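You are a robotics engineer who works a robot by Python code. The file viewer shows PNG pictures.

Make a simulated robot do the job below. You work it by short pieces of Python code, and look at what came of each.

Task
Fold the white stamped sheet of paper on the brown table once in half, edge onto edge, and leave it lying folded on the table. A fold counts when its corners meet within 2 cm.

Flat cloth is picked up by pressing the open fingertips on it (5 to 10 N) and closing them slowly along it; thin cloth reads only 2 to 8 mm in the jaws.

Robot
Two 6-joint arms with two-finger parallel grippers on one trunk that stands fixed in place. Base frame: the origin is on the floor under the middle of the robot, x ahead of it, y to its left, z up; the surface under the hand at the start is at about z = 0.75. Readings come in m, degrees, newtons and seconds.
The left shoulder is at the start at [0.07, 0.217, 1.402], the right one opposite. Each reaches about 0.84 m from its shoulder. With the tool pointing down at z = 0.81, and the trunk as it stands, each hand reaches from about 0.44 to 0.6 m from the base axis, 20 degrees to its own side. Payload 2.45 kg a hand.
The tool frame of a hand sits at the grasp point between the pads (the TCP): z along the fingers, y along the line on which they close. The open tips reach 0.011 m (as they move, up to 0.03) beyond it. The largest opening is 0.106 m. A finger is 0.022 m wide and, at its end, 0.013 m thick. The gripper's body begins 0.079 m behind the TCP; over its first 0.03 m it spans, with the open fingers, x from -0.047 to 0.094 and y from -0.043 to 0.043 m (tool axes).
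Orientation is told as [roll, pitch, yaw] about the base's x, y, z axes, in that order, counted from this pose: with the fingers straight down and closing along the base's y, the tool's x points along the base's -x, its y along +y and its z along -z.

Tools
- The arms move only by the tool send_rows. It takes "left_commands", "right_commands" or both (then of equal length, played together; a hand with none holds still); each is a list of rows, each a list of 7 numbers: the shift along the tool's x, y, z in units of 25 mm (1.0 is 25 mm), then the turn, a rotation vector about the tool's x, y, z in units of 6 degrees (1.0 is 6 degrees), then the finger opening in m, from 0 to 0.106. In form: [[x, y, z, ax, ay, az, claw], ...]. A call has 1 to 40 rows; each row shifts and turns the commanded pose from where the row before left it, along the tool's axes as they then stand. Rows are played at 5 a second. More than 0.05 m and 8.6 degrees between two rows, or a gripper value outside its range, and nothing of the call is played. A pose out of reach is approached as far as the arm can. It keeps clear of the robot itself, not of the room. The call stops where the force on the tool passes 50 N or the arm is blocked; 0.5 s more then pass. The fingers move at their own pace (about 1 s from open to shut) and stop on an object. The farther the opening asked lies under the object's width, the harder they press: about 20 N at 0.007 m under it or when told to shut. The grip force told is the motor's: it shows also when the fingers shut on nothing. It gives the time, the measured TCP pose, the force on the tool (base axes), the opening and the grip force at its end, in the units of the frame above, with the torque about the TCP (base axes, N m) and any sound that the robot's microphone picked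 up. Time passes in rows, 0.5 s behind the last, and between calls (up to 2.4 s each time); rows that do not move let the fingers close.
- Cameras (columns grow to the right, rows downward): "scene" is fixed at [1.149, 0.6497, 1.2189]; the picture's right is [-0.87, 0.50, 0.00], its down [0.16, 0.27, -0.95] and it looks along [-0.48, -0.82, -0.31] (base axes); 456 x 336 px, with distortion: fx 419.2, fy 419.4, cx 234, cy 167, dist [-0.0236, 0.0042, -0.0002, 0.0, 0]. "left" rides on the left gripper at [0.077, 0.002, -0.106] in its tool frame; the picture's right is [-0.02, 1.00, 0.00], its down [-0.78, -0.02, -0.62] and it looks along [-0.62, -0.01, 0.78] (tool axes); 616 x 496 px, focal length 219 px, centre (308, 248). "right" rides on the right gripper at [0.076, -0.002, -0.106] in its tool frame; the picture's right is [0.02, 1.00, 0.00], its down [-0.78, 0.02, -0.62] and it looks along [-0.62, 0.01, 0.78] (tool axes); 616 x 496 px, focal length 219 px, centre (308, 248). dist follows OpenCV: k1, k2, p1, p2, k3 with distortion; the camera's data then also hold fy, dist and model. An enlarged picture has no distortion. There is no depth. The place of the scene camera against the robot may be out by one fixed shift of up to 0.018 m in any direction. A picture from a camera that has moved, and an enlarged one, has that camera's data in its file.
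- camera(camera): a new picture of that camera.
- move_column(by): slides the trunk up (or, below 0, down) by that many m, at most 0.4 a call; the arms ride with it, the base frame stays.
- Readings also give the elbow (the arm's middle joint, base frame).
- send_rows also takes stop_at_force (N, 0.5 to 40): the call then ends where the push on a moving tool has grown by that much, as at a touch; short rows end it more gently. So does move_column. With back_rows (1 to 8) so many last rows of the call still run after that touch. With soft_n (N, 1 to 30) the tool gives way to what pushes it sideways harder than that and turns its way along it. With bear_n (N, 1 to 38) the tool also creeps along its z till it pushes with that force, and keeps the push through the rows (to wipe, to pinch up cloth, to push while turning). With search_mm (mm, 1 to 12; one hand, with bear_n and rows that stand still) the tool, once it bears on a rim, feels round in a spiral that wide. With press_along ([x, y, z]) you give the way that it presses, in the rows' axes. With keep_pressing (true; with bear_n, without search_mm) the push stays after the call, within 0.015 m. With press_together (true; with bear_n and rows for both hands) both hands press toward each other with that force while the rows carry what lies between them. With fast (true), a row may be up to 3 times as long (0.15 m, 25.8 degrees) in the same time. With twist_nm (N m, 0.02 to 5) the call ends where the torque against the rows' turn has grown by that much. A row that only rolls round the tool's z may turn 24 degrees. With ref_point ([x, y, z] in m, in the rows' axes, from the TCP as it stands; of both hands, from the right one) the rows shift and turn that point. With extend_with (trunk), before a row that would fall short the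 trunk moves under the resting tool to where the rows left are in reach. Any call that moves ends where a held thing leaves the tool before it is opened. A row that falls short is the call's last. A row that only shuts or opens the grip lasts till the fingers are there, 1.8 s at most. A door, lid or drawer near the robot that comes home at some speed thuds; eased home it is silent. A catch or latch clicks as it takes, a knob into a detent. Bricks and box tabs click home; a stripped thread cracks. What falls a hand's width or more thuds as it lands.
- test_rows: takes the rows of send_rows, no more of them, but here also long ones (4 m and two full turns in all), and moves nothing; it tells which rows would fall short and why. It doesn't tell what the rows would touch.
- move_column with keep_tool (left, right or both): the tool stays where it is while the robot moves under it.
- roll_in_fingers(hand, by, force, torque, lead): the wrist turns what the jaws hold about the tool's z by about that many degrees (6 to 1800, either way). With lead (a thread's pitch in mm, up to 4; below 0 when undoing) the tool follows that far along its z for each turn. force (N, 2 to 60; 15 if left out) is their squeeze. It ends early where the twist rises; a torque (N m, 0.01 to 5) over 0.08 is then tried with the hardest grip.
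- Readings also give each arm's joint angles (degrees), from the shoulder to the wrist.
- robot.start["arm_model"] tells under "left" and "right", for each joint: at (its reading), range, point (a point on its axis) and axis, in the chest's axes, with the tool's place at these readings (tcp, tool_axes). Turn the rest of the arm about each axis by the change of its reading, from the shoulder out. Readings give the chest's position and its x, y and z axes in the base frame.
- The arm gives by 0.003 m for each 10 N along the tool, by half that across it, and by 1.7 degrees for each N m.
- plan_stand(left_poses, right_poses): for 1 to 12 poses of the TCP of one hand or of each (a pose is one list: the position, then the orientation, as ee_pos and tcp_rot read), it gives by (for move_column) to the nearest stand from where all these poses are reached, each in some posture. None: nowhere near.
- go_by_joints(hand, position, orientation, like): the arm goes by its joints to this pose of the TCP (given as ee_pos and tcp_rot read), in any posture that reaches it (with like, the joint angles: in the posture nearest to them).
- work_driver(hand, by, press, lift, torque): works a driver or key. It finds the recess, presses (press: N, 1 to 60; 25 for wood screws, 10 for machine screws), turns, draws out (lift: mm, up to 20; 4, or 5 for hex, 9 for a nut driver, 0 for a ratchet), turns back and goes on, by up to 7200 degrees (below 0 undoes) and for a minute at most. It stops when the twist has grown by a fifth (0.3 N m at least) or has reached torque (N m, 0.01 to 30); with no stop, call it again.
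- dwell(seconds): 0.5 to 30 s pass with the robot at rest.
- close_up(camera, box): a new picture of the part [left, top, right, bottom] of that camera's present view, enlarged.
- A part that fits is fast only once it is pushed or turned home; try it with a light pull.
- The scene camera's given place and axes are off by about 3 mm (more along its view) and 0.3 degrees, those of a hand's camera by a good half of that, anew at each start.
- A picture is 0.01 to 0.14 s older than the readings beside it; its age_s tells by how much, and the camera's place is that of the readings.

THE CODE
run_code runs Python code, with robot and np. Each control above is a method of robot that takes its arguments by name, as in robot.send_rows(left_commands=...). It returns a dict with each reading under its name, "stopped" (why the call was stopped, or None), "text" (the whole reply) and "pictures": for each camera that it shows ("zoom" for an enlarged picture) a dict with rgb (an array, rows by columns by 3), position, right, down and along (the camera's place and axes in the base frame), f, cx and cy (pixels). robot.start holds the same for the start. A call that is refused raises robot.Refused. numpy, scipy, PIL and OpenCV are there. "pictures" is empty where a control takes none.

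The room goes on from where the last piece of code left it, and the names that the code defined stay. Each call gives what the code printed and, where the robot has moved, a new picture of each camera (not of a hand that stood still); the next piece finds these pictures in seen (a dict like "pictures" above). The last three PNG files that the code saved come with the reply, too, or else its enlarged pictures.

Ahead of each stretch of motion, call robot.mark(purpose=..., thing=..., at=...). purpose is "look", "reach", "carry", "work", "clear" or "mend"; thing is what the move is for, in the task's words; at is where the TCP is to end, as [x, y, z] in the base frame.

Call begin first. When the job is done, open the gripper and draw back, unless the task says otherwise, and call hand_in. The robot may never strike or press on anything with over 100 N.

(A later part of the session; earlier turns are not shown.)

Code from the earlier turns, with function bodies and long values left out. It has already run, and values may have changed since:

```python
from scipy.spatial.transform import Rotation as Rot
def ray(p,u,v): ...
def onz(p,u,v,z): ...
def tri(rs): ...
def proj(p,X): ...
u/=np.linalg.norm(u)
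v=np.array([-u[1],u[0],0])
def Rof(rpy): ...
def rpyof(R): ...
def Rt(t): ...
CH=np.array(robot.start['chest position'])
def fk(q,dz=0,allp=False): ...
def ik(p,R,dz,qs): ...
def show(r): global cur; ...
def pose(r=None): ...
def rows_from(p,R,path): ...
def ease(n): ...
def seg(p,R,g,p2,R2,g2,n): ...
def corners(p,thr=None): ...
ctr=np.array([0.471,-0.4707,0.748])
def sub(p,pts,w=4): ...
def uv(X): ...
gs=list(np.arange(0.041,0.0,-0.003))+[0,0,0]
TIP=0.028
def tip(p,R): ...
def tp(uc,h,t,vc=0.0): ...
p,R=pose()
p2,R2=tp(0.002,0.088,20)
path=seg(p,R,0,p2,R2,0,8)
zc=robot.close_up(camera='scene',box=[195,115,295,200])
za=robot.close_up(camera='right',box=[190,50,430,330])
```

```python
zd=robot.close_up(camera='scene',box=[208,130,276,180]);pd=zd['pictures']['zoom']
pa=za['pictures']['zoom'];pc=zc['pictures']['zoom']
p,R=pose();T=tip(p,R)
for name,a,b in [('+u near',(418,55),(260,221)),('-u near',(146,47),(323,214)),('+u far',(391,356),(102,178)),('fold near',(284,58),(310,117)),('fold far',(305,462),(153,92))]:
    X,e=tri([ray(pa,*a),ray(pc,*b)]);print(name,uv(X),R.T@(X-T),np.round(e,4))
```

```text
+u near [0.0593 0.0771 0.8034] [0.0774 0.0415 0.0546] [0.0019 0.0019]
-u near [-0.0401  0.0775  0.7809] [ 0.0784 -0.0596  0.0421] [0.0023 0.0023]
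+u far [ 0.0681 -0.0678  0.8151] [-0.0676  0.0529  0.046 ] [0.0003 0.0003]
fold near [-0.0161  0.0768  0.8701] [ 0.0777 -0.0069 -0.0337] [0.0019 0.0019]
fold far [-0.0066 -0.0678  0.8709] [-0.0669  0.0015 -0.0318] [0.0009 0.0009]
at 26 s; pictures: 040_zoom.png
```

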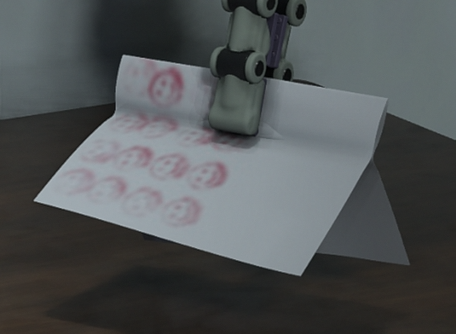

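```python
dz_now=cur['chest position'][2]-CH[2];print(dz_now,cur['chest position'])
for dz in (-0.105,-0.15,-0.19):
  for uc,h,t in [(-0.05,0.08,-45),(-0.08,0.08,-50),(-0.11,0.08,-55),(-0.11,0.08,-45),(-0.14,0.08,-55),(-0.07,0.01,-40),(-0.04,0.01,-40),(-0.04,0.01,-30),(0.0,0.01,-30),(0.0,0.085,20),(0.04,0.08,60),(0.06,0.08,65),(0.0,0.01,45),(0.0,0.015,68)]:
    pp_,RR=tp(uc,h,t)
    q,e=ik(pp_,RR,dz,[30,25,0,50,0,-100,45] if t<0 else [-10,50,0,70,120,-40,10]);print(dz,uc,h,t,q.round(0),round(e,1))
```

```text
-0.10640000000000005 [0.0031, -0.0019, 1.2962]
-0.105 -0.05 0.08 -45 [  54.   19.    0.   11.  -19. -100.   48.] 0.7
-0.105 -0.08 0.08 -50 [  50.   20.    0.   15.  -21. -104.   46.] 0.0
-0.105 -0.11 0.08 -55 [  46.   20.    0.   18.  -23. -107.   45.] 0.0
-0.105 -0.11 0.08 -45 [  30.   25.    0.   48.  -10. -114.   43.] 0.0
-0.105 -0.14 0.08 -55 [  33.   24.    0.   38.  -19. -114.   42.] 0.0
-0.105 -0.07 0.01 -40 [ 48.  20.   0.  11. -14. -89.  49.] 6.3
-0.105 -0.04 0.01 -40 [ 49.  18.   0.  11. -14. -89.  50.] 17.5
-0.105 -0.04 0.01 -30 [ 40.  21.   0.  28.  -4. -92.  47.] 0.0
-0.105 0.0 0.01 -30 [ 51.  18.   0.  11.  -9. -84.  49.] 10.8
-0.105 0.0 0.085 20 [ -6.  56.   0.  86.  67. -65.  57.] 0.0
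-0.105 0.04 0.08 60 [-15.  51.   0.  72. 130. -37.  -4.] 0.0
-0.105 0.06 0.08 65 [-10.  46.   0.  67. 132. -40. -10.] 0.0
-0.105 0.0 0.01 45 [-12.  47.   0.  67. 104. -40.  12.] 0.0
-0.105 0.0 0.015 68 [ -4.  40.   0.  43. 141. -55. -31.] 0.0
-0.15 -0.05 0.08 -45 [  44.   20.    0.   36.  -17. -115.   42.] 3.5
-0.15 -0.08 0.08 -50 [  44.   21.    0.   31.  -21. -115.   42.] 8.6
-0.15 -0.11 0.08 -55 [  44.   22.    0.   28.  -24. -115.   41.] 12.3
-0.15 -0.11 0.08 -45 [  37.   25.    0.   41.  -14. -115.   40.] 27.0
-0.15 -0.14 0.08 -55 [  41.   24.    0.   29.  -23. -115.   40.] 23.3
-0.15 -0.07 0.01 -40 [  38.   22.    0.   36.  -10. -105.   45.] 0.0
-0.15 -0.04 0.01 -40 [ 53.  19.   0.  11. -16. -95.  48.] 1.8
-0.15 -0.04 0.01 -30 [  34.   24.    0.   46.   -1. -105.   46.] 0.0
-0.15 0.0 0.01 -30 [ 47.  20.   0.  27.  -7. -97.  47.] 0.0
-0.15 0.0 0.085 20 [ -9.  66.   0.  91.  75. -63.  62.] 0.0
-0.15 0.04 0.08 60 [-23.  61.   0.  81. 140. -30.  -2.] 0.0
-0.15 0.06 0.08 65 [-17.  55.   0.  77. 139. -34.  -6.] 0.0
-0.15 0.0 0.01 45 [-19.  56.   0.  78. 109. -36.  20.] 0.0
-0.15 0.0 0.015 68 [-15.  47.   0.  60. 149. -47. -26.] 0.0
-0.19 -0.05 0.08 -45 [  54.   21.    0.   23.  -21. -115.   41.] 21.5
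-0.19 -0.08 0.08 -50 [  55.   21.    0.   18.  -25. -115.   41.] 25.6
-0.19 -0.11 0.08 -55 [  55.   22.    0.   14.  -28. -115.   41.] 28.6
-0.19 -0.11 0.08 -45 [  51.   25.    0.   23.  -19. -115.   39.] 46.8
-0.19 -0.14 0.08 -55 [  53.   24.    0.   14.  -27. -115.   40.] 40.3
-0.19 -0.07 0.01 -40 [  34.   24.    0.   49.   -8. -115.   43.] 0.0
-0.19 -0.04 0.01 -40 [  42.   21.    0.   37.  -12. -110.   44.] 0.0
-0.19 -0.04 0.01 -30 [  32.   26.    0.   56.    1. -113.   46.] 0.0
-0.19 0.0 0.01 -30 [  42.   21.    0.   42.   -5. -108.   46.] 0.0
-0.19 0.0 0.085 20 [-15.  79.   0.  95.  85. -58.  66.] 0.0
-0.19 0.04 0.08 60 [-32.  75.   0.  87. 164. -25. -13.] 3.1
-0.19 0.06 0.08 65 [-24.  65.   0.  85. 153. -28. -10.] 0.0
-0.19 0.0 0.01 45 [-28.  68.   0.  85. 120. -29.  21.] 0.0
-0.19 0.0 0.015 68 [-24.  55.   0.  71. 159. -41. -26.] 0.0
at 26 s; pictures: none, as the robot has not moved
```

```python
def frame(az):
    a=np.radians(az);uu=np.array([np.cos(a),np.sin(a),0]);return uu,np.array([-uu[1],uu[0],0])
def RT(t,az):
    uu,vv=frame(az)
    return Rot.from_rotvec(-vv*np.radians(t)).as_matrix()@Rof([0,0,az-90])
def TP(c,s,h,t,az):
    R=RT(t,az);X=np.array([c[0],c[1],0.751+h])+s*frame(az)[0]
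    return X-R[:,2]*TIP,R
for c in ([0.44,-0.48],[0.41,-0.48]):
 for az in (45,60,70):
  for s,h,t in [(-0.04,0.085,-55),(-0.03,0.06,-55),(0.03,0.01,-45),(0.03,0.01,-30),(0.02,0.085,0),(0.04,0.08,60)]:
    pp_,RR=TP(c,s,h,t,az)
    q,e=ik(pp_,RR,dz_now,[30,25,0,50,0,-100,45] if t<=0 else [-10,50,0,70,120,-40,10]);print(c,az,s,h,t,q.round(0),round(e,1))
```

```text
[0.44, -0.48] 45 -0.04 0.085 -55 [  34.   16.    0.   42.  -33. -108.   31.] 0.0
[0.44, -0.48] 45 -0.03 0.06 -55 [  41.   14.    0.   26.  -34. -101.   36.] 0.0
[0.44, -0.48] 45 0.03 0.01 -45 [ 49.  11.   0.  11. -28. -87.  43.] 12.1
[0.44, -0.48] 45 0.03 0.01 -30 [ 33.  16.   0.  43. -11. -94.  35.] 0.0
[0.44, -0.48] 45 0.02 0.085 0 [  9.  42.   0.  82.  42. -93.  40.] 0.0
[0.44, -0.48] 45 0.04 0.08 60 [ -6.  51.   0.  57. 126. -63. -15.] 0.0
[0.44, -0.48] 60 -0.04 0.085 -55 [  23.   15.    0.   60.  -38. -104.   19.] 0.0
[0.44, -0.48] 60 -0.03 0.06 -55 [  25.   13.    0.   52.  -39. -100.   23.] 0.0
[0.44, -0.48] 60 0.03 0.01 -45 [ 31.   9.   0.  41. -33. -93.  29.] 0.0
[0.44, -0.48] 60 0.03 0.01 -30 [ 22.  16.   0.  60. -13. -94.  23.] 0.0
[0.44, -0.48] 60 0.02 0.085 0 [  8.  43.   0.  84.  42. -93.  26.] 0.0
[0.44, -0.48] 60 0.04 0.08 60 [ 13.  46.   0.  36. 109. -86. -25.] 0.0
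[0.44, -0.48] 70 -0.04 0.085 -55 [  16.   15.    0.   69.  -39. -100.   12.] 0.0
[0.44, -0.48] 70 -0.03 0.06 -55 [ 18.  13.   0.  63. -41. -96.  15.] 0.0
[0.44, -0.48] 70 0.03 0.01 -45 [ 21.   8.   0.  56. -35. -92.  20.] 0.0
[0.44, -0.48] 70 0.03 0.01 -30 [ 16.  16.   0.  69. -14. -93.  15.] 0.0
[0.44, -0.48] 70 0.02 0.085 0 [  7.  43.   0.  84.  43. -93.  16.] 0.0
[0.44, -0.48] 70 0.04 0.08 60 [ 35.  43.   0.  11.  89. -97. -40.] 4.3
[0.41, -0.48] 45 -0.04 0.085 -55 [  25.   17.    0.   56.  -31. -113.   29.] 0.0
[0.41, -0.48] 45 -0.03 0.06 -55 [  28.   15.    0.   46.  -32. -108.   33.] 0.0
[0.41, -0.48] 45 0.03 0.01 -45 [ 39.  12.   0.  27. -26. -95.  40.] 0.0
[0.41, -0.48] 45 0.03 0.01 -30 [ 24.  18.   0.  56.  -8. -99.  35.] 0.0
[0.41, -0.48] 45 0.02 0.085 0 [  1.  48.   0.  89.  48. -90.  44.] 0.0
[0.41, -0.48] 45 0.04 0.08 60 [-15.  55.   0.  63. 135. -60. -19.] 0.0
[0.41, -0.48] 60 -0.04 0.085 -55 [  15.   16.    0.   69.  -35. -107.   18.] 0.0
[0.41, -0.48] 60 -0.03 0.06 -55 [  18.   14.    0.   63.  -37. -103.   21.] 0.0
[0.41, -0.48] 60 0.03 0.01 -45 [ 22.  10.   0.  54. -31. -97.  26.] 0.0
[0.41, -0.48] 60 0.03 0.01 -30 [ 15.  17.   0.  69. -11. -97.  23.] 0.0
[0.41, -0.48] 60 0.02 0.085 0 [ -0.  49.   0.  90.  49. -90.  30.] 0.0
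[0.41, -0.48] 60 0.04 0.08 60 [  2.  49.   0.  46. 117. -82. -24.] 0.0
[0.41, -0.48] 70 -0.04 0.085 -55 [   9.   16.    0.   77.  -37. -102.   12.] 0.0
[0.41, -0.48] 70 -0.03 0.06 -55 [ 11.  14.   0.  72. -39. -99.  15.] 0.0
[0.41, -0.48] 70 0.03 0.01 -45 [ 14.   9.   0.  66. -34. -94.  18.] 0.0
[0.41, -0.48] 70 0.03 0.01 -30 [  9.  17.   0.  77. -12. -95.  16.] 0.0
[0.41, -0.48] 70 0.02 0.085 0 [ -1.  50.   0.  91.  50. -89.  21.] 0.0
[0.41, -0.48] 70 0.04 0.08 60 [ 18.  46.   0.  29. 102. -96. -34.] 0.0
at 26 s; pictures: none, as the robot has not moved
```

```python
C1=[0.435,-0.478];AZ=52
p,R=pose()
T0=tip(p,R)
p2,R2=TP(C1,-0.035,0.083,-56,AZ);T2=tip(p2,R2)
path=[]
for s in ease(15):
    RR=RT(19.8+(-56-19.8)*s,26.3+(AZ-26.3)*s);X=T0+(T2-T0)*s
    path.append((X-RR[:,2]*TIP,RR,0))
rows=rows_from(p,R,path)
tx=robot.test_rows(right_commands=rows)['text'];print(tx)
if 'every row' in tx:
    robot.mark(purpose='work',thing='white stamped sheet of paper',at=[float(x) for x in p2])
    r=show(robot.send_rows(right_commands=rows))
    zc=robot.close_up(camera='scene',box=[215,120,315,200])
    za=robot.close_up(camera='right',box=[190,50,430,330])
```

```text
every row is in reach
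t 29.2 stop None pos [0.4265, -0.4853, 0.8514] rot [-56.0, -0.2, -38.2] F [0.7, -0.6, -0.6] T [0.0, -0.03, 0.05] open 0.0014 grip 20.1 q [26.1, 14.4, 0.0, 54.4, -36.5, -108.8, 25.2]
at 29 s; pictures: scene, right, 043_zoom.png, 044_zoom.png
```

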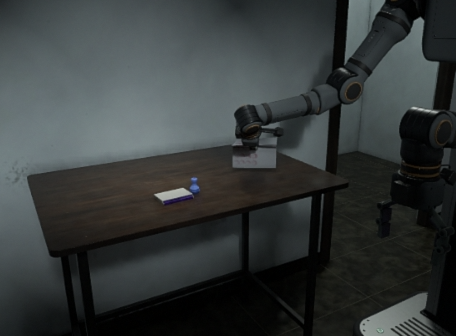

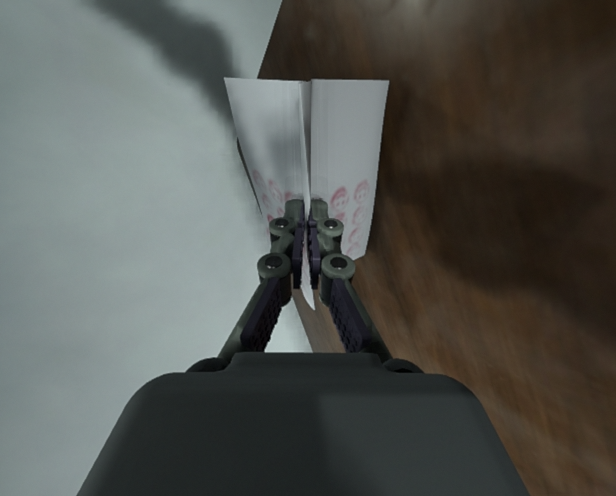

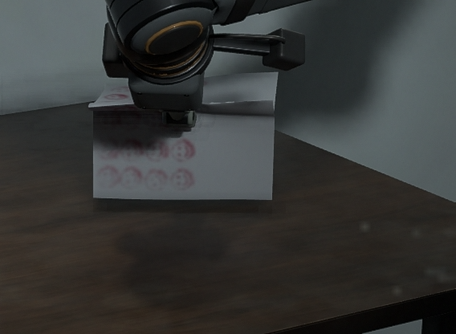

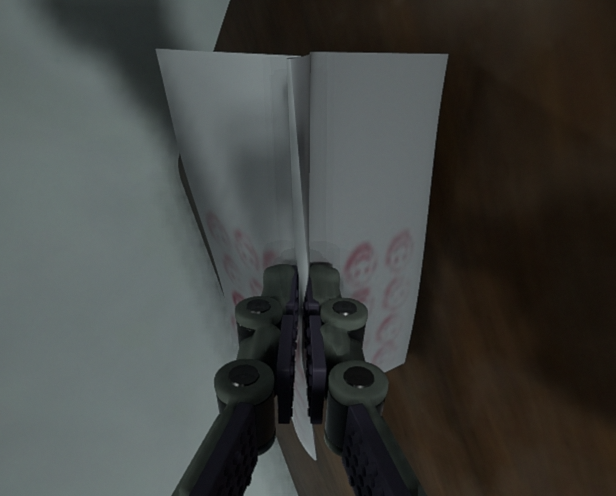

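```python
pa=za['pictures']['zoom'];pc=zc['pictures']['zoom']
p,R=pose();T=tip(p,R)
for name,a,b in [('+u near',(448,54),(272,200)),('-u near',(156,49),(278,72)),('+u far',(405,363),(93,198)),('fold near',(288,58),(274,100)),('fold far',(316,460),(88,106))]:
    X,e=tri([ray(pa,*a),ray(pc,*b)]);print(name,X,R.T@(X-T),np.round(e,4))
def wing(pic,px,L=0.073,xk=0.074):
    # angle of a near corner from the tool axis, taking it L from the fingertip line
    p,R=pose();T=tip(p,R);o,d=ray(pic,*px);o=R.T@(o-T);d=R.T@d
    a=d[1]**2+d[2]**2;b=2*(o[1]*d[1]+o[2]*d[2]);c=o[1]**2+o[2]**2-L*L
    t=(-b+np.sqrt(b*b-4*a*c))/(2*a);X=o+t*d
    return X,np.degrees(np.arctan2(X[1],X[2]))
for px in [(448,54),(156,49),(405,363)]: print(wing(pa,px))
```

```text
+u near [ 0.3426 -0.4661  0.7625] [0.0781 0.0529 0.0521] [0.0035 0.0035]
-u near [ 0.2997 -0.5221  0.8524] [ 0.0769 -0.0611  0.0602] [0.0034 0.0034]
+u far [ 0.4657 -0.5433  0.7638] [-0.0664  0.0609  0.0388] [0.0016 0.0016]
fold near [ 0.3663 -0.4355  0.8583] [ 0.0781 -0.0049 -0.0335] [0.0037 0.0037]
fold far [ 0.4816 -0.5214  0.8482] [-0.0656  0.006  -0.0308] [0.0006 0.0006]
(array([0.0746, 0.0526, 0.0506]), np.float64(46.1129594927532))
(array([ 0.0739, -0.0559,  0.047 ]), np.float64(-49.94939041212408))
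(array([-0.0694,  0.0606,  0.0407]), np.float64(56.1569841099852))
at 29 s; pictures: none, as the robot has not moved
```

```python
p,R=pose();T0=tip(p,R)
path=[]
n=12
for k in range(1,n+1):
    f=k/n;b=np.radians(6+80*f)
    s=-0.035+0.078*(np.sin(b)-np.sin(np.radians(6)))
    h=0.083*np.cos(b)/np.cos(np.radians(6))
    t=-56+14*f
    h=max(h,0.006)
    pp_,RR=TP(C1,s,h,t,AZ);path.append((pp_,RR,0))
rows=rows_from(p,R,path)
tx=robot.test_rows(right_commands=rows)['text'];print(tx)
if 'every row' in tx:
    robot.mark(purpose='work',thing='white stamped sheet of paper',at=[float(x) for x in path[-1][0]])
    r=show(robot.send_rows(right_commands=rows,stop_at_force=3))
    print(tip(*pose()))
    zc=robot.close_up(camera='scene',box=[205,130,305,205])
    za=robot.close_up(camera='right',box=[170,50,450,330])
```

```text
every row is in reach
t 34.5 stop stopped in row 12 (right hand): the force on the tool changed by as much as was asked; the commanded pose now lies on the row's line, as far along as the tool got pos [0.4676, -0.4357, 0.7783] rot [-42.4, 0.2, -38.0] F [-0.3, -0.7, 0.7] T [0.02, 0.02, -0.01] open 0.0014 grip 20.1 q [35.4, 10.3, 0.0, 34.7, -27.3, -93.6, 34.1]
[ 0.4559 -0.4505  0.7576]
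at 35 s; pictures: scene, right, 048_zoom.png, 049_zoom.png
```

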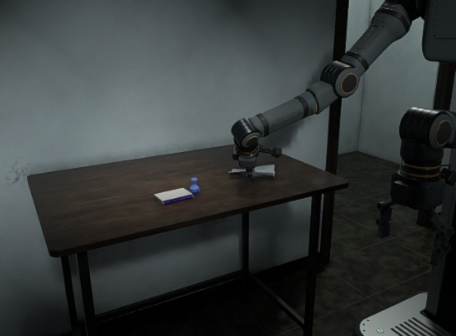

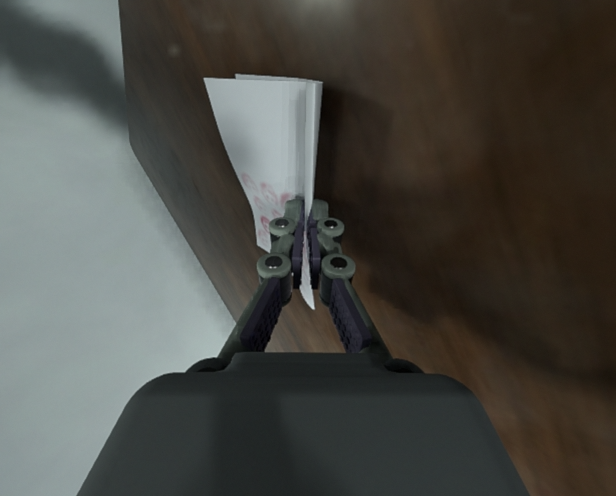

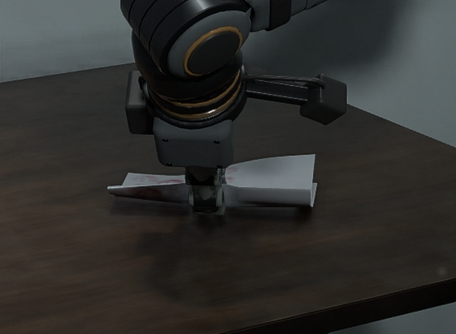

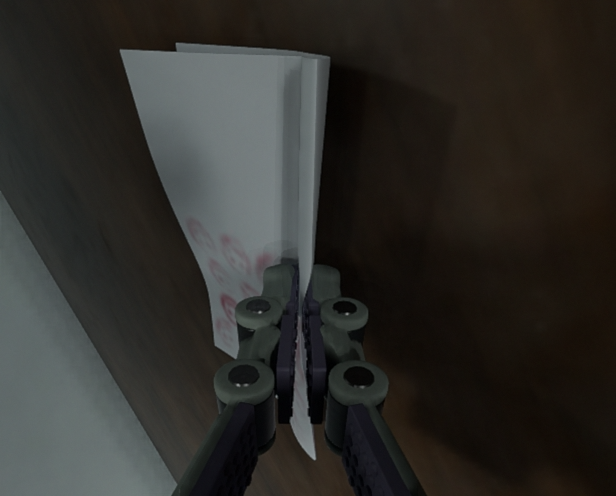

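```python
p,R=pose();T0=tip(p,R)
p2,R2=TP([0.465,-0.46],0,0.086,-10,42);T2=tip(p2,R2)
path=[]
for s in ease(9):
    RR=RT(-42.4+(-10+42.4)*s**1.5,52+(42-52)*s);X=T0+(T2-T0)*s
    path.append((X-RR[:,2]*TIP,RR,0))
rows=rows_from(p,R,path)
tx=robot.test_rows(right_commands=rows)['text'];print(tx)
if 'every row' in tx:
    robot.mark(purpose='work',thing='white stamped sheet of paper',at=[float(x) for x in p2])
    r=show(robot.send_rows(right_commands=rows))
    zc=robot.close_up(camera='scene',box=[195,115,295,190])
    za=robot.close_up(camera='right',box=[190,50,430,330])
```

```text
every row is in reach
t 37.0 stop None pos [0.4665, -0.4588, 0.8651] rot [-9.9, -0.2, -48.2] F [-0.6, 0.6, -0.6] T [-0.01, 0.01, -0.02] open 0.0014 grip 19.9 q [17.1, 33.3, 0.0, 77.9, 24.2, -103.0, 40.1]
at 37 s; pictures: scene, right, 053_zoom.png, 054_zoom.png
```

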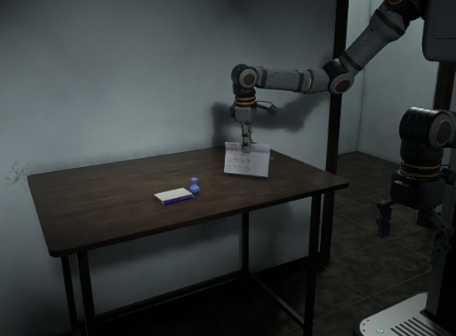

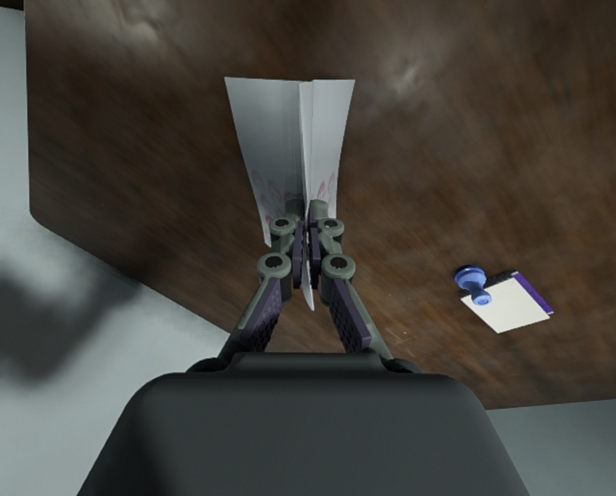

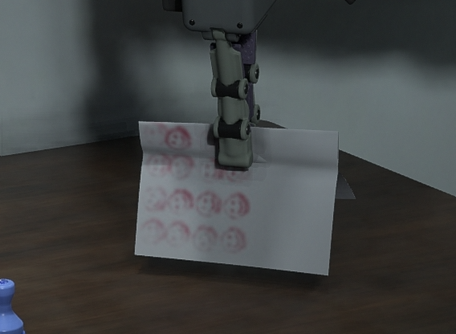

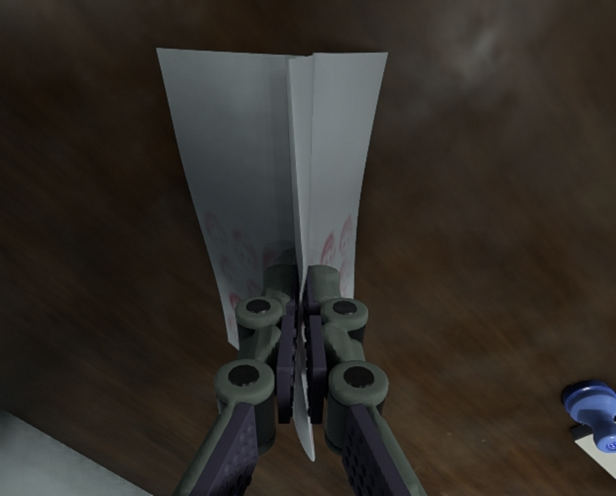

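```python
pa=za['pictures']['zoom'];pc=zc['pictures']['zoom']
p,R=pose();T=tip(p,R)
for name,a,b in [('+u near',(387,52),(328,275)),('-u near',(157,48),(356,199)),('fold near',(289,58),(337,131)),('fold far',(314,461),(139,122))]:
    X,e=tri([ray(pa,*a),ray(pc,*b)]);print(name,X,R.T@(X-T),np.round(e,4))
for px in [(387,52),(157,48),(228,343)]: print(wing(pa,px))
zd=robot.close_up(camera='scene',box=[215,135,285,185])
ze=robot.close_up(camera='right',box=[265,60,365,140])
```

```text
+u near [ 0.4255 -0.3921  0.768 ] [0.0773 0.0303 0.065 ] [0.0023 0.0023]
-u near [ 0.363  -0.4483  0.8   ] [ 0.077  -0.058   0.0479] [0.0027 0.0027]
fold near [ 0.4113 -0.4055  0.87  ] [ 0.0765 -0.0064 -0.0321] [0.0019 0.0019]
fold far [ 0.5149 -0.5052  0.8672] [-0.0669  0.0047 -0.0307] [0.0002 0.0002]
(array([0.0751, 0.0311, 0.0661]), np.float64(25.172658832382158))
(array([ 0.0745, -0.0567,  0.046 ]), np.float64(-50.90688688845341))
(array([-0.0688, -0.0465,  0.0563]), np.float64(-39.57649002027586))
at 37 s; pictures: 056_zoom.png, 057_zoom.png
```

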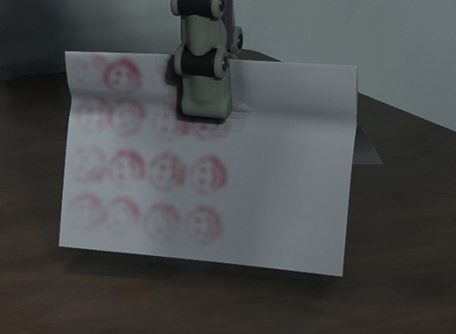

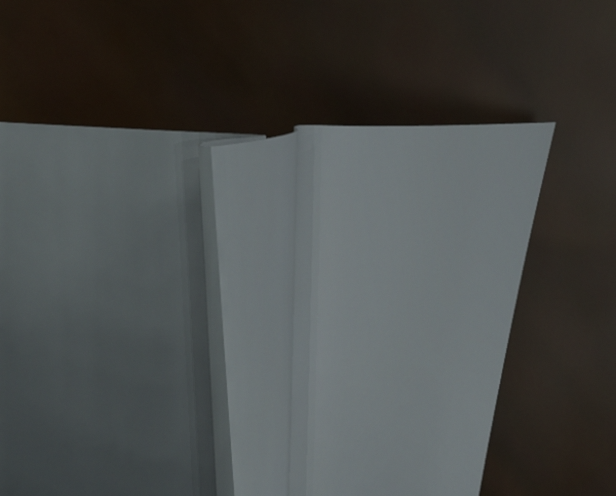

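```python
p,R=pose();T0=tip(p,R)
C2=[0.452,-0.472];AZ=42
pA,RA=TP(C2,-0.02,0.078,-33,AZ);TA=tip(pA,RA)
path=[]
for s in ease(5):
    RR=RT(-10+(-33+10)*s,AZ);X=T0+(TA-T0)*s
    path.append((X-RR[:,2]*TIP,RR,0))
n=9
for k in range(1,n+1):
    f=k/n;b=np.radians(5+75*f)
    s=-0.02+0.076*(np.sin(b)-np.sin(np.radians(5)))
    h=0.078*np.cos(b)/np.cos(np.radians(5))
    t=-33+11*f
    pp_,RR=TP(C2,s,h,t,AZ);path.append((pp_,RR,0))
print(s,h)
tail=[TP(C2,s+0.001*k,hh,-20,AZ)+(0,) for k,hh in enumerate((0.009,0.006,0.003,0.001))]
rows=rows_from(p,R,path)
tx=robot.test_rows(right_commands=rows_from(p,R,path+tail))['text'];print(tx)
if 'every row' in tx:
    robot.mark(purpose='mend',thing='white stamped sheet of paper',at=[float(x) for x in tail[-2][0]])
    r=show(robot.send_rows(right_commands=rows))
    p,R=pose()
    r=show(robot.send_rows(right_commands=rows_from(p,R,tail),stop_at_force=3))
    print(tip(*pose()))
    zc=robot.close_up(camera='scene',box=[195,130,295,205])
    za=robot.close_up(camera='right',box=[150,50,430,330])
```

```text
0.048221552780105786 0.01359629586863468
every row is in reach
t 40.7 stop None pos [0.4959, -0.4309, 0.7896] rot [-21.9, 0.0, -48.0] F [0.2, 0.0, -0.5] T [0.0, -0.02, -0.02] open 0.0014 grip 20.0 q [32.6, 17.2, 0.0, 46.8, -2.8, -93.9, 36.9]
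t 42.2 stop stopped in row 4 (right hand): the force on the tool changed by as much as was asked; the commanded pose now lies on the row's line, as far along as the tool got pos [0.4959, -0.4306, 0.7804] rot [-20.2, 0.2, -48.0] F [0.3, -0.1, 0.7] T [-0.01, 0.01, 0.0] open 0.0014 grip 20.1 q [32.1, 17.6, 0.0, 46.0, -1.0, -91.6, 36.8]
[ 0.4887 -0.437   0.7541]
at 42 s; pictures: scene, right, 061_zoom.png, 062_zoom.png
```

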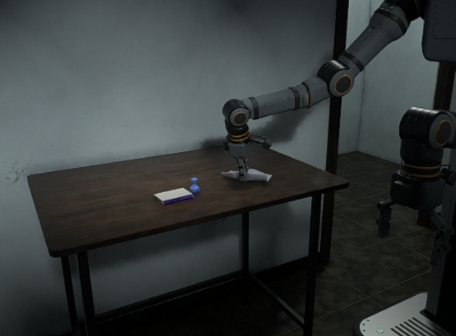

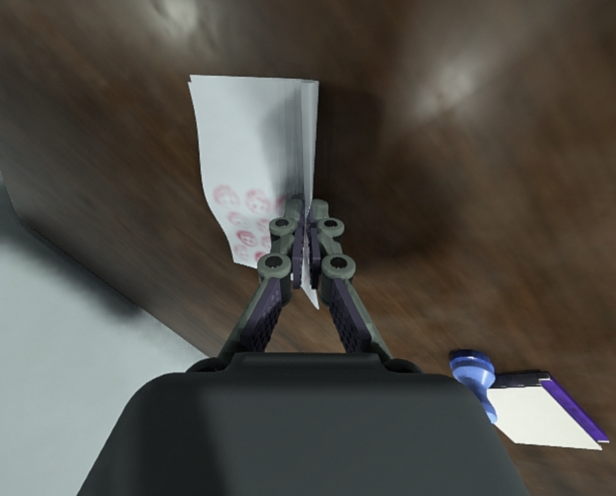

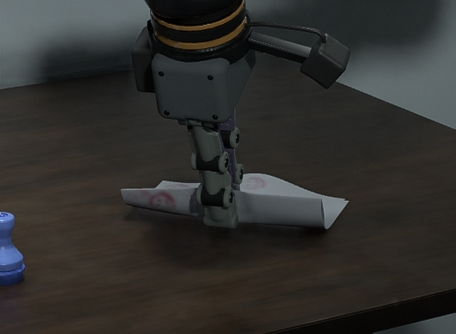

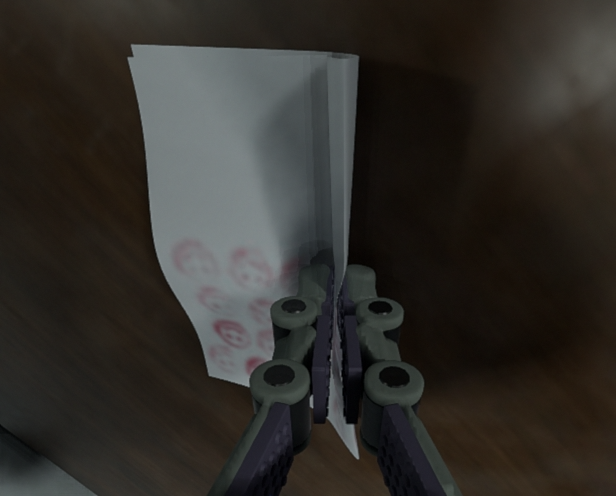

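```python
p,R=pose();T0=tip(p,R)
p2,R2=TP([0.49,-0.45],0,0.086,15,32);T2=tip(p2,R2)
path=[]
for s in ease(9):
    RR=RT(-20.2+(15+20.2)*s**1.6,42+(32-42)*s);X=T0+(T2-T0)*s
    path.append((X-RR[:,2]*TIP,RR,0))
rows=rows_from(p,R,path)
tx=robot.test_rows(right_commands=rows)['text'];print(tx)
if 'every row' in tx:
    robot.mark(purpose='work',thing='white stamped sheet of paper',at=[float(x) for x in p2])
    r=show(robot.send_rows(right_commands=rows))
    zc=robot.close_up(camera='scene',box=[185,115,285,190])
    za=robot.close_up(camera='right',box=[190,50,430,330])
```

```text
every row is in reach
t 44.5 stop None pos [0.4848, -0.4563, 0.8617] rot [15.5, 0.2, -58.0] F [0.3, 0.2, 0.8] T [0.0, 0.03, -0.02] open 0.0014 grip 19.9 q [4.1, 47.3, 0.0, 83.3, 56.6, -77.2, 52.0]
at 45 s; pictures: scene, right, 066_zoom.png, 067_zoom.png
```

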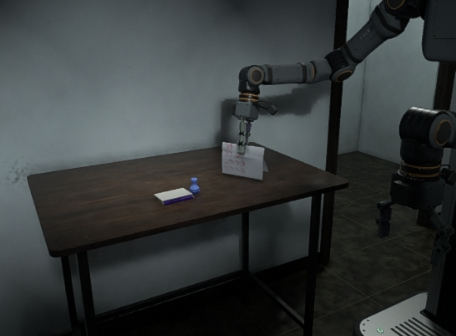

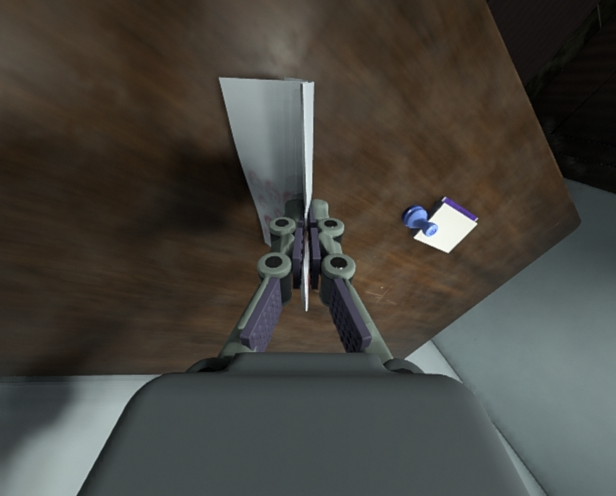

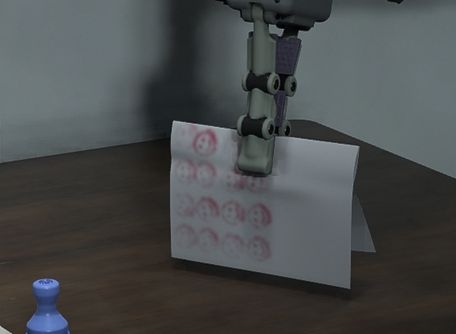

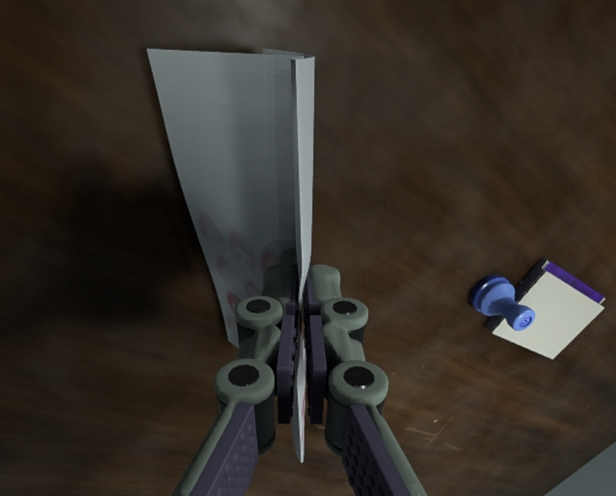

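```python
pa=za['pictures']['zoom']
for px in [(263,49),(147,48),(228,341)]: print(wing(pa,px))
p,R=pose();T0=tip(p,R)
C3=[0.471,-0.4707];AZ=26
S0=0.052
pA,RA=TP(C3,S0,0.080,61,AZ);TA=tip(pA,RA)
path=[]
for s in ease(9):
    RR=RT(15.5+(61-15.5)*s,32+(26-32)*s);X=T0+(TA-T0)*s
    path.append((X-RR[:,2]*TIP,RR,0))
n=10
for k in range(1,n+1):
    f=k/n;b=np.radians(5+74*f)
    s=S0-0.077*(np.sin(b)-np.sin(np.radians(5)))
    h=0.080*np.cos(b)/np.cos(np.radians(5))
    t=61-29*f**1.5
    pp_,RR=TP(C3,s,h,t,AZ);path.append((pp_,RR,0))
print(s,h)
tail=[TP(C3,s-0.001*k,hh,30,AZ)+(0,) for k,hh in enumerate((0.011,0.008,0.005,0.002))]
rows=rows_from(p,R,path)
tx=robot.test_rows(right_commands=rows_from(p,R,path+tail))['text'];print(tx)
if 'every row' in tx:
    robot.mark(purpose='work',thing='white stamped sheet of paper',at=[float(x) for x in tail[-2][0]])
    r=show(robot.send_rows(right_commands=rows))
    zc=robot.close_up(camera='scene',box=[185,130,285,205])
    za=robot.close_up(camera='right',box=[220,50,480,330])
```

```text
(array([ 0.0746, -0.0182,  0.0707]), np.float64(-14.475534709730844))
(array([ 0.0743, -0.0583,  0.0439]), np.float64(-53.00485060525214))
(array([-0.0696, -0.0454,  0.0572]), np.float64(-38.44307154103985))
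-0.016874300933900445 0.01532302837925541
every row is in reach
t 49.1 stop None pos [0.4426, -0.4857, 0.7929] rot [31.7, -0.1, -64.1] F [-0.1, 0.3, 0.4] T [0.01, 0.01, 0.02] open 0.0014 grip 20.2 q [-14.3, 52.7, 0.0, 77.1, 82.6, -44.8, 37.9]
at 49 s; pictures: scene, right, 071_zoom.png, 072_zoom.png
```

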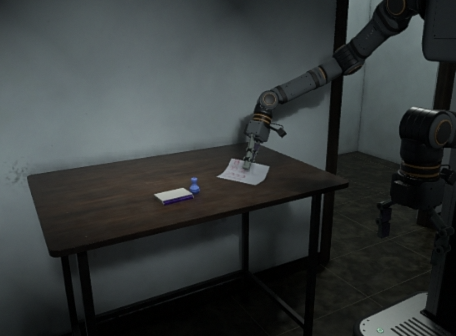

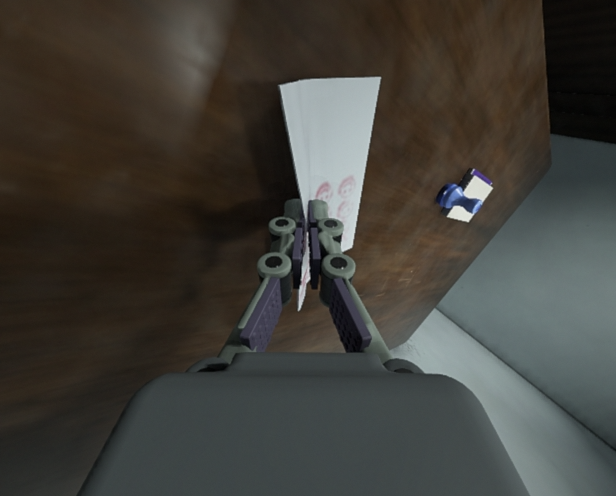

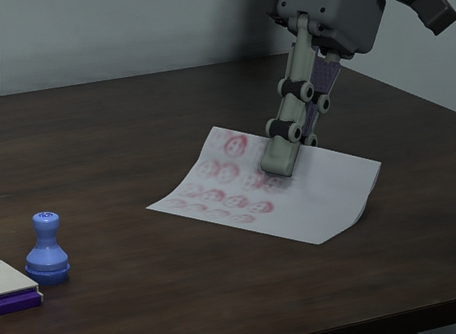

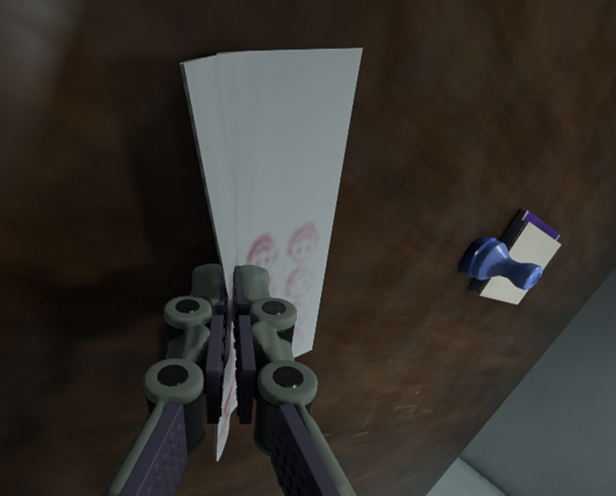

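```python
p,R=pose()
robot.mark(purpose='work',thing='white stamped sheet of paper',at=[float(x) for x in tail[-2][0]])
r=show(robot.send_rows(right_commands=rows_from(p,R,tail),stop_at_force=3))
print(tip(*pose()))
zc=robot.close_up(camera='scene',box=[195,135,285,200])
za=robot.close_up(camera='right',box=[220,50,480,330])
```

```text
t 50.8 stop stopped in row 4 (right hand): the force on the tool changed by as much as was asked; the commanded pose now lies on the row's line, as far along as the tool got pos [0.4412, -0.4833, 0.7791] rot [30.4, -0.2, -63.6] F [0.0, 0.5, 2.1] T [0.07, -0.01, 0.01] open 0.0014 grip 20.3 q [-12.2, 50.0, 0.0, 75.0, 79.0, -46.6, 37.1]
[ 0.4539 -0.4771  0.7549]
at 51 s; pictures: scene, right, 075_zoom.png, 076_zoom.png
```

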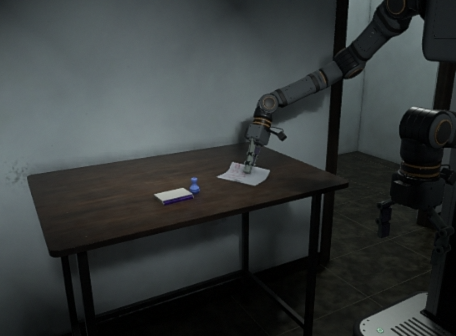

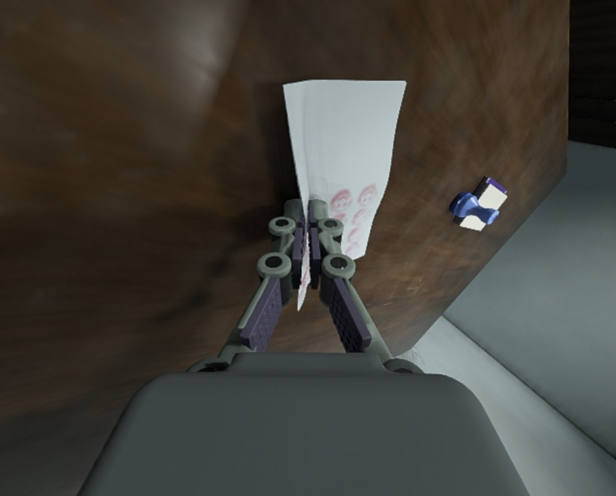

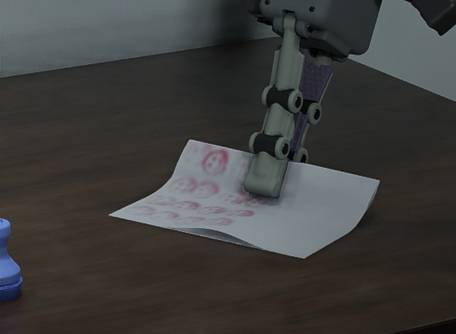

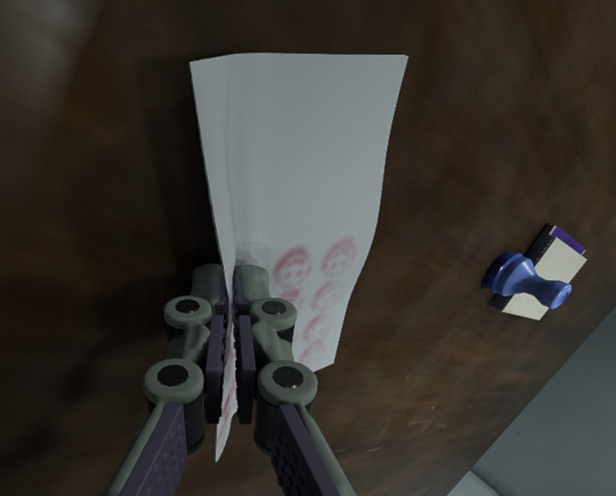

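```python
p,R=pose();T0=tip(p,R)
p2,R2=TP(C3,-0.012,0.042,68,26);T2=tip(p2,R2)
path=[]
for s in ease(8):
    RR=RT(30.4+(68-30.4)*s,26);X=T0+(T2-T0)*s
    path.append((X-RR[:,2]*TIP,RR,0))
rows=rows_from(p,R,path)
tx=robot.test_rows(right_commands=rows)['text'];print(tx)
if 'every row' in tx:
    robot.mark(purpose='carry',thing='white stamped sheet of paper',at=[float(x) for x in p2])
    r=show(robot.send_rows(right_commands=rows))
    zc=robot.close_up(camera='scene',box=[195,130,295,200])
    za=robot.close_up(camera='right',box=[230,50,400,330])
```

```text
every row is in reach
t 52.8 stop None pos [0.4361, -0.4879, 0.8038] rot [67.6, 0.1, -63.9] F [-0.5, 0.1, -0.5] T [-0.03, 0.01, -0.02] open 0.0014 grip 20.4 q [-14.9, 45.9, 0.0, 56.8, 148.9, -49.3, -28.9]
at 53 s; pictures: scene, right, 080_zoom.png, 081_zoom.png
```

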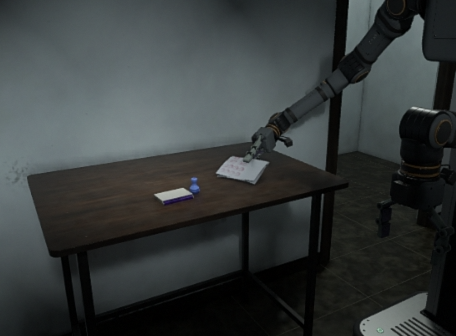

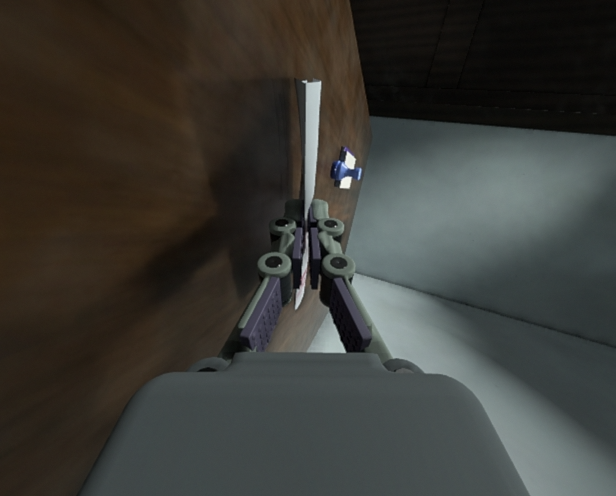

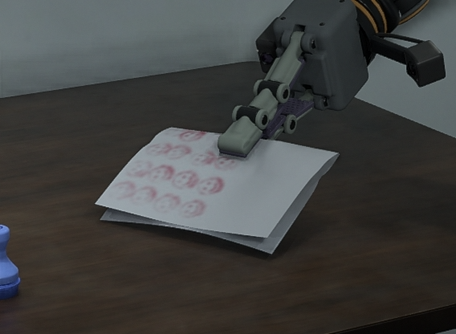

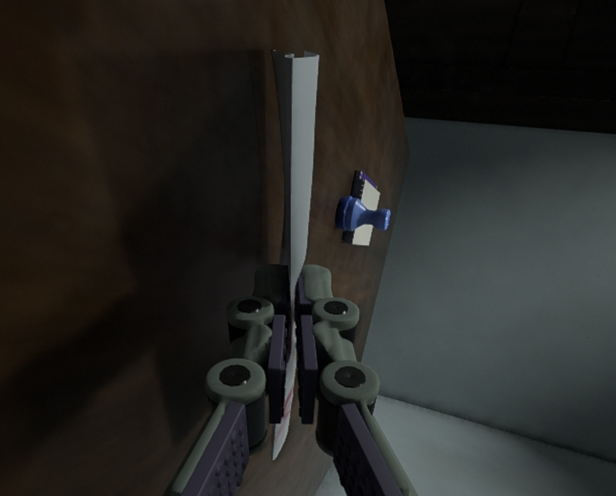

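```python
zd=robot.close_up(camera='scene',box=[208,145,284,195])
ze=robot.close_up(camera='right',box=[270,55,350,120])
pa=za['pictures']['zoom'];pc=zc['pictures']['zoom']
p,R=pose();T=tip(p,R)
for name,a,b in [('low near',(274,50),(273,254)),('up near',(305,52),(267,238)),('fold near',(293,58),(339,153))]:
    X,e=tri([ray(pa,*a),ray(pc,*b)]);print(name,X,R.T@(X-T),np.round(e,4))
```

```text
low near [ 0.4776 -0.3831  0.7564] [ 0.0758 -0.0121  0.0672] [0.0014 0.0014]
up near [ 0.4825 -0.382   0.7688] [0.0747 0.0011 0.067 ] [0.0004 0.0004]
fold near [ 0.3947 -0.4245  0.8042] [ 0.0751 -0.0034 -0.0367] [0.0005 0.0005]
at 53 s; pictures: 083_zoom.png, 084_zoom.png
```

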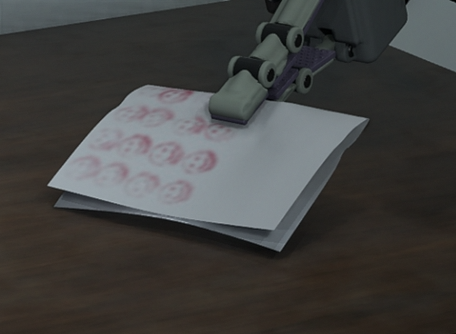

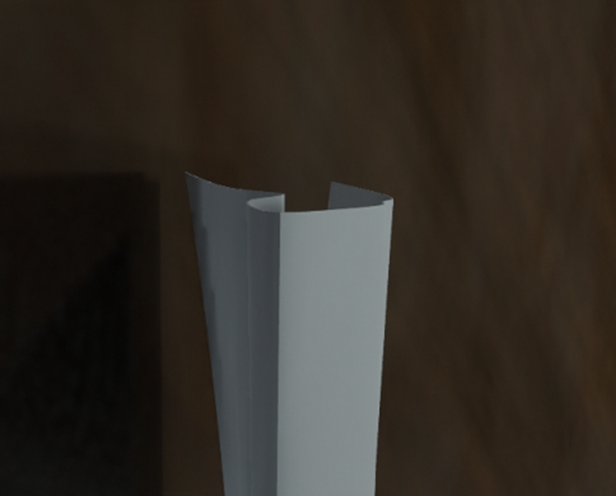

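```python
def LP(s,h,t,g,az=26,c=C3):
    R=RT(t,az);X=np.array([c[0],c[1],0.751+h])+s*frame(az)[0]+R[:,1]*g/2
    return X-R[:,2]*TIP,R,g
p,R=pose()
pA,RA,_=LP(-0.014,0.014,68,0)
path=seg(p,R,0,pA,RA,0,5)+[LP(-0.014,0.014,68,g) for g in (0.008,0.016,0.024,0.03)]
rows=rows_from(p,R,path)
tx=robot.test_rows(right_commands=rows)['text'];print(tx)
if 'every row' in tx:
    robot.mark(purpose='carry',thing='white stamped sheet of paper',at=[float(x) for x in path[-1][0]])
    r=show(robot.send_rows(right_commands=rows))
    zc=robot.close_up(camera='scene',box=[200,135,295,200])
    za=robot.close_up(camera='right',box=[220,50,400,330])
```

```text
every row is in reach
t 55.3 stop None pos [0.4403, -0.4853, 0.7888] rot [68.0, -0.1, -64.2] F [-0.3, 0.0, -0.4] T [0.03, 0.02, 0.0] open 0.0299 grip 0.0 q [-10.7, 43.0, 0.0, 51.3, 146.0, -51.7, -30.1]
at 55 s; pictures: scene, right, 087_zoom.png, 088_zoom.png
```

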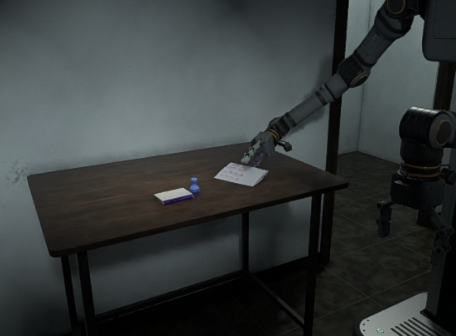

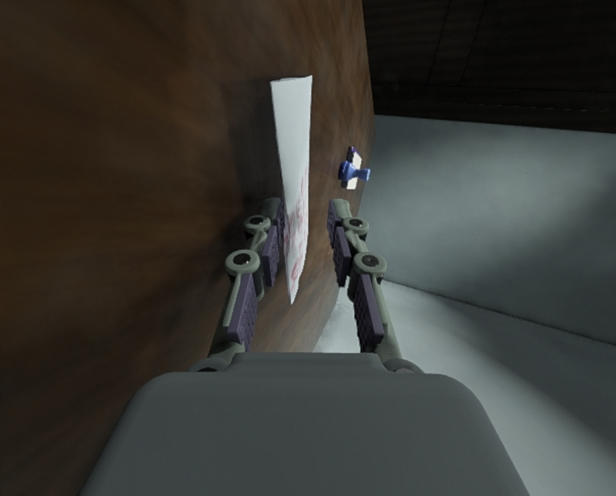

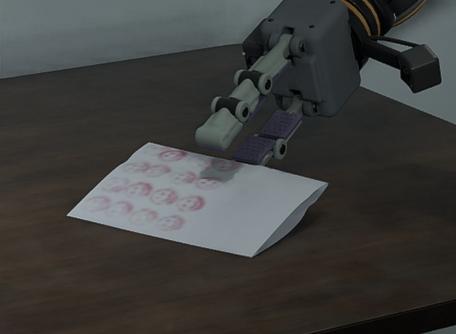

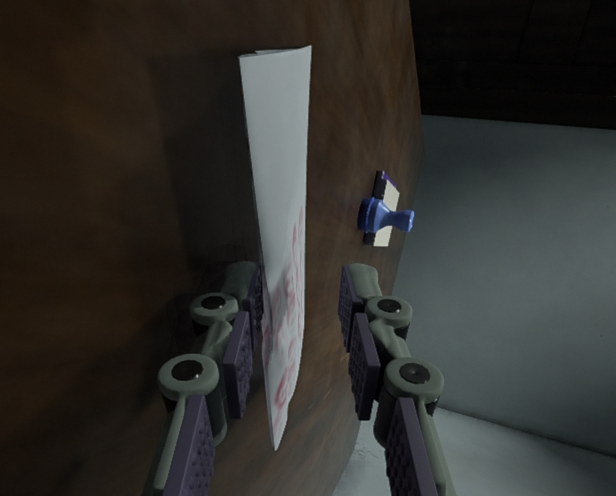

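```python
p,R=pose()
path=[]
for s in ease(10):
    path.append(LP(-0.014-0.062*s,0.014-0.001*s,68-18*min(1,s*1.4),0.03))
rows=rows_from(p,R,path)
tx=robot.test_rows(right_commands=rows)['text'];print(tx)
if 'every row' in tx:
    robot.mark(purpose='clear',thing='white stamped sheet of paper',at=[float(x) for x in path[-1][0]])
    r=show(robot.send_rows(right_commands=rows))
    zc=robot.close_up(camera='scene',box=[205,135,300,200])
    za=robot.close_up(camera='right',box=[220,50,420,330])
```

```text
every row is in reach
t 57.7 stop None pos [0.3931, -0.5098, 0.7938] rot [50.1, -0.2, -64.1] F [-0.3, 0.0, 0.2] T [-0.02, 0.02, 0.0] open 0.0299 grip 0.0 q [-28.7, 57.2, 0.0, 70.4, 140.6, -36.0, -12.4]
at 58 s; pictures: scene, right, 092_zoom.png, 093_zoom.png
```

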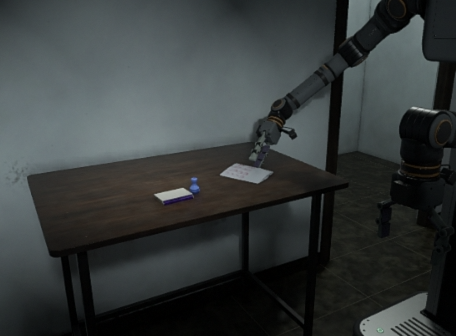

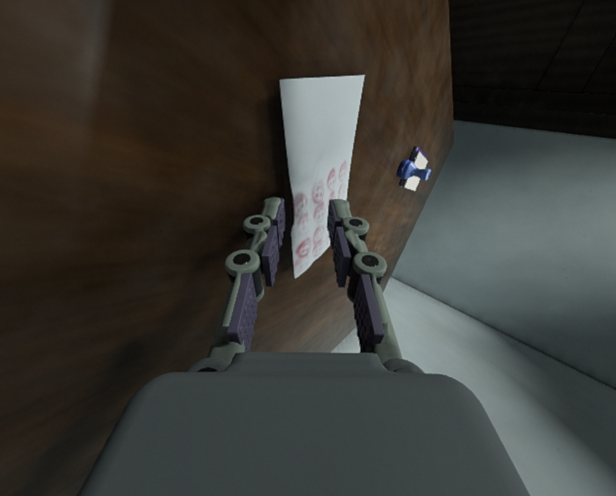

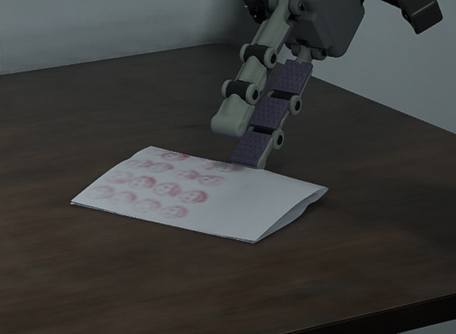

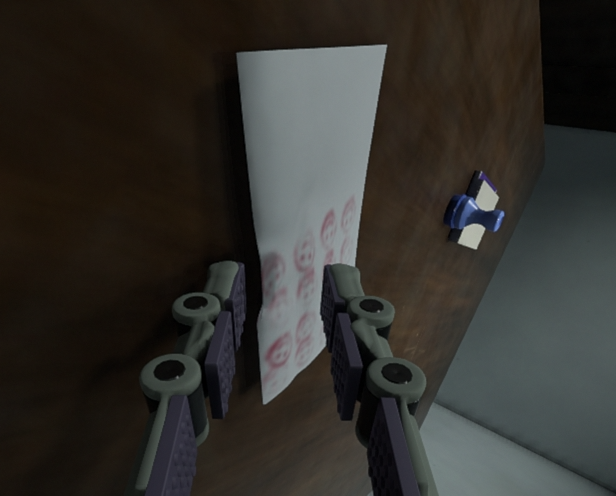

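```python
pa=za['pictures']['zoom'];pc=zc['pictures']['zoom']
Q={}
for name,a,b in [('edge near',(387,44),(254,241)),('fold near',(237,53),(328,188)),('fold far',(264,404),(150,146))]:
    X,e=tri([ray(pa,*a),ray(pc,*b)]);Q[name]=X;print(name,X,uv(X),np.round(e,4))
print(uv(onz(pc,71,203,0.753)))
zd=robot.close_up(camera='scene',box=[213,150,281,195])
ze=robot.close_up(camera='scene',box=[245,160,285,190])
zf=robot.close_up(camera='right',box=[270,55,375,130])
```

```text
edge near [ 0.4609 -0.3902  0.7542] [0.0262 0.0768 0.7542] [0.0005 0.0005]
fold near [ 0.3707 -0.4362  0.7623] [-0.075   0.0749  0.7623] [0.0017 0.0017]
fold far [ 0.4383 -0.5629  0.767 ] [-0.0698 -0.0686  0.767 ] [0.0012 0.0012]
[ 0.0303 -0.0687  0.753 ]
at 58 s; pictures: 095_zoom.png, 096_zoom.png, 097_zoom.png
```

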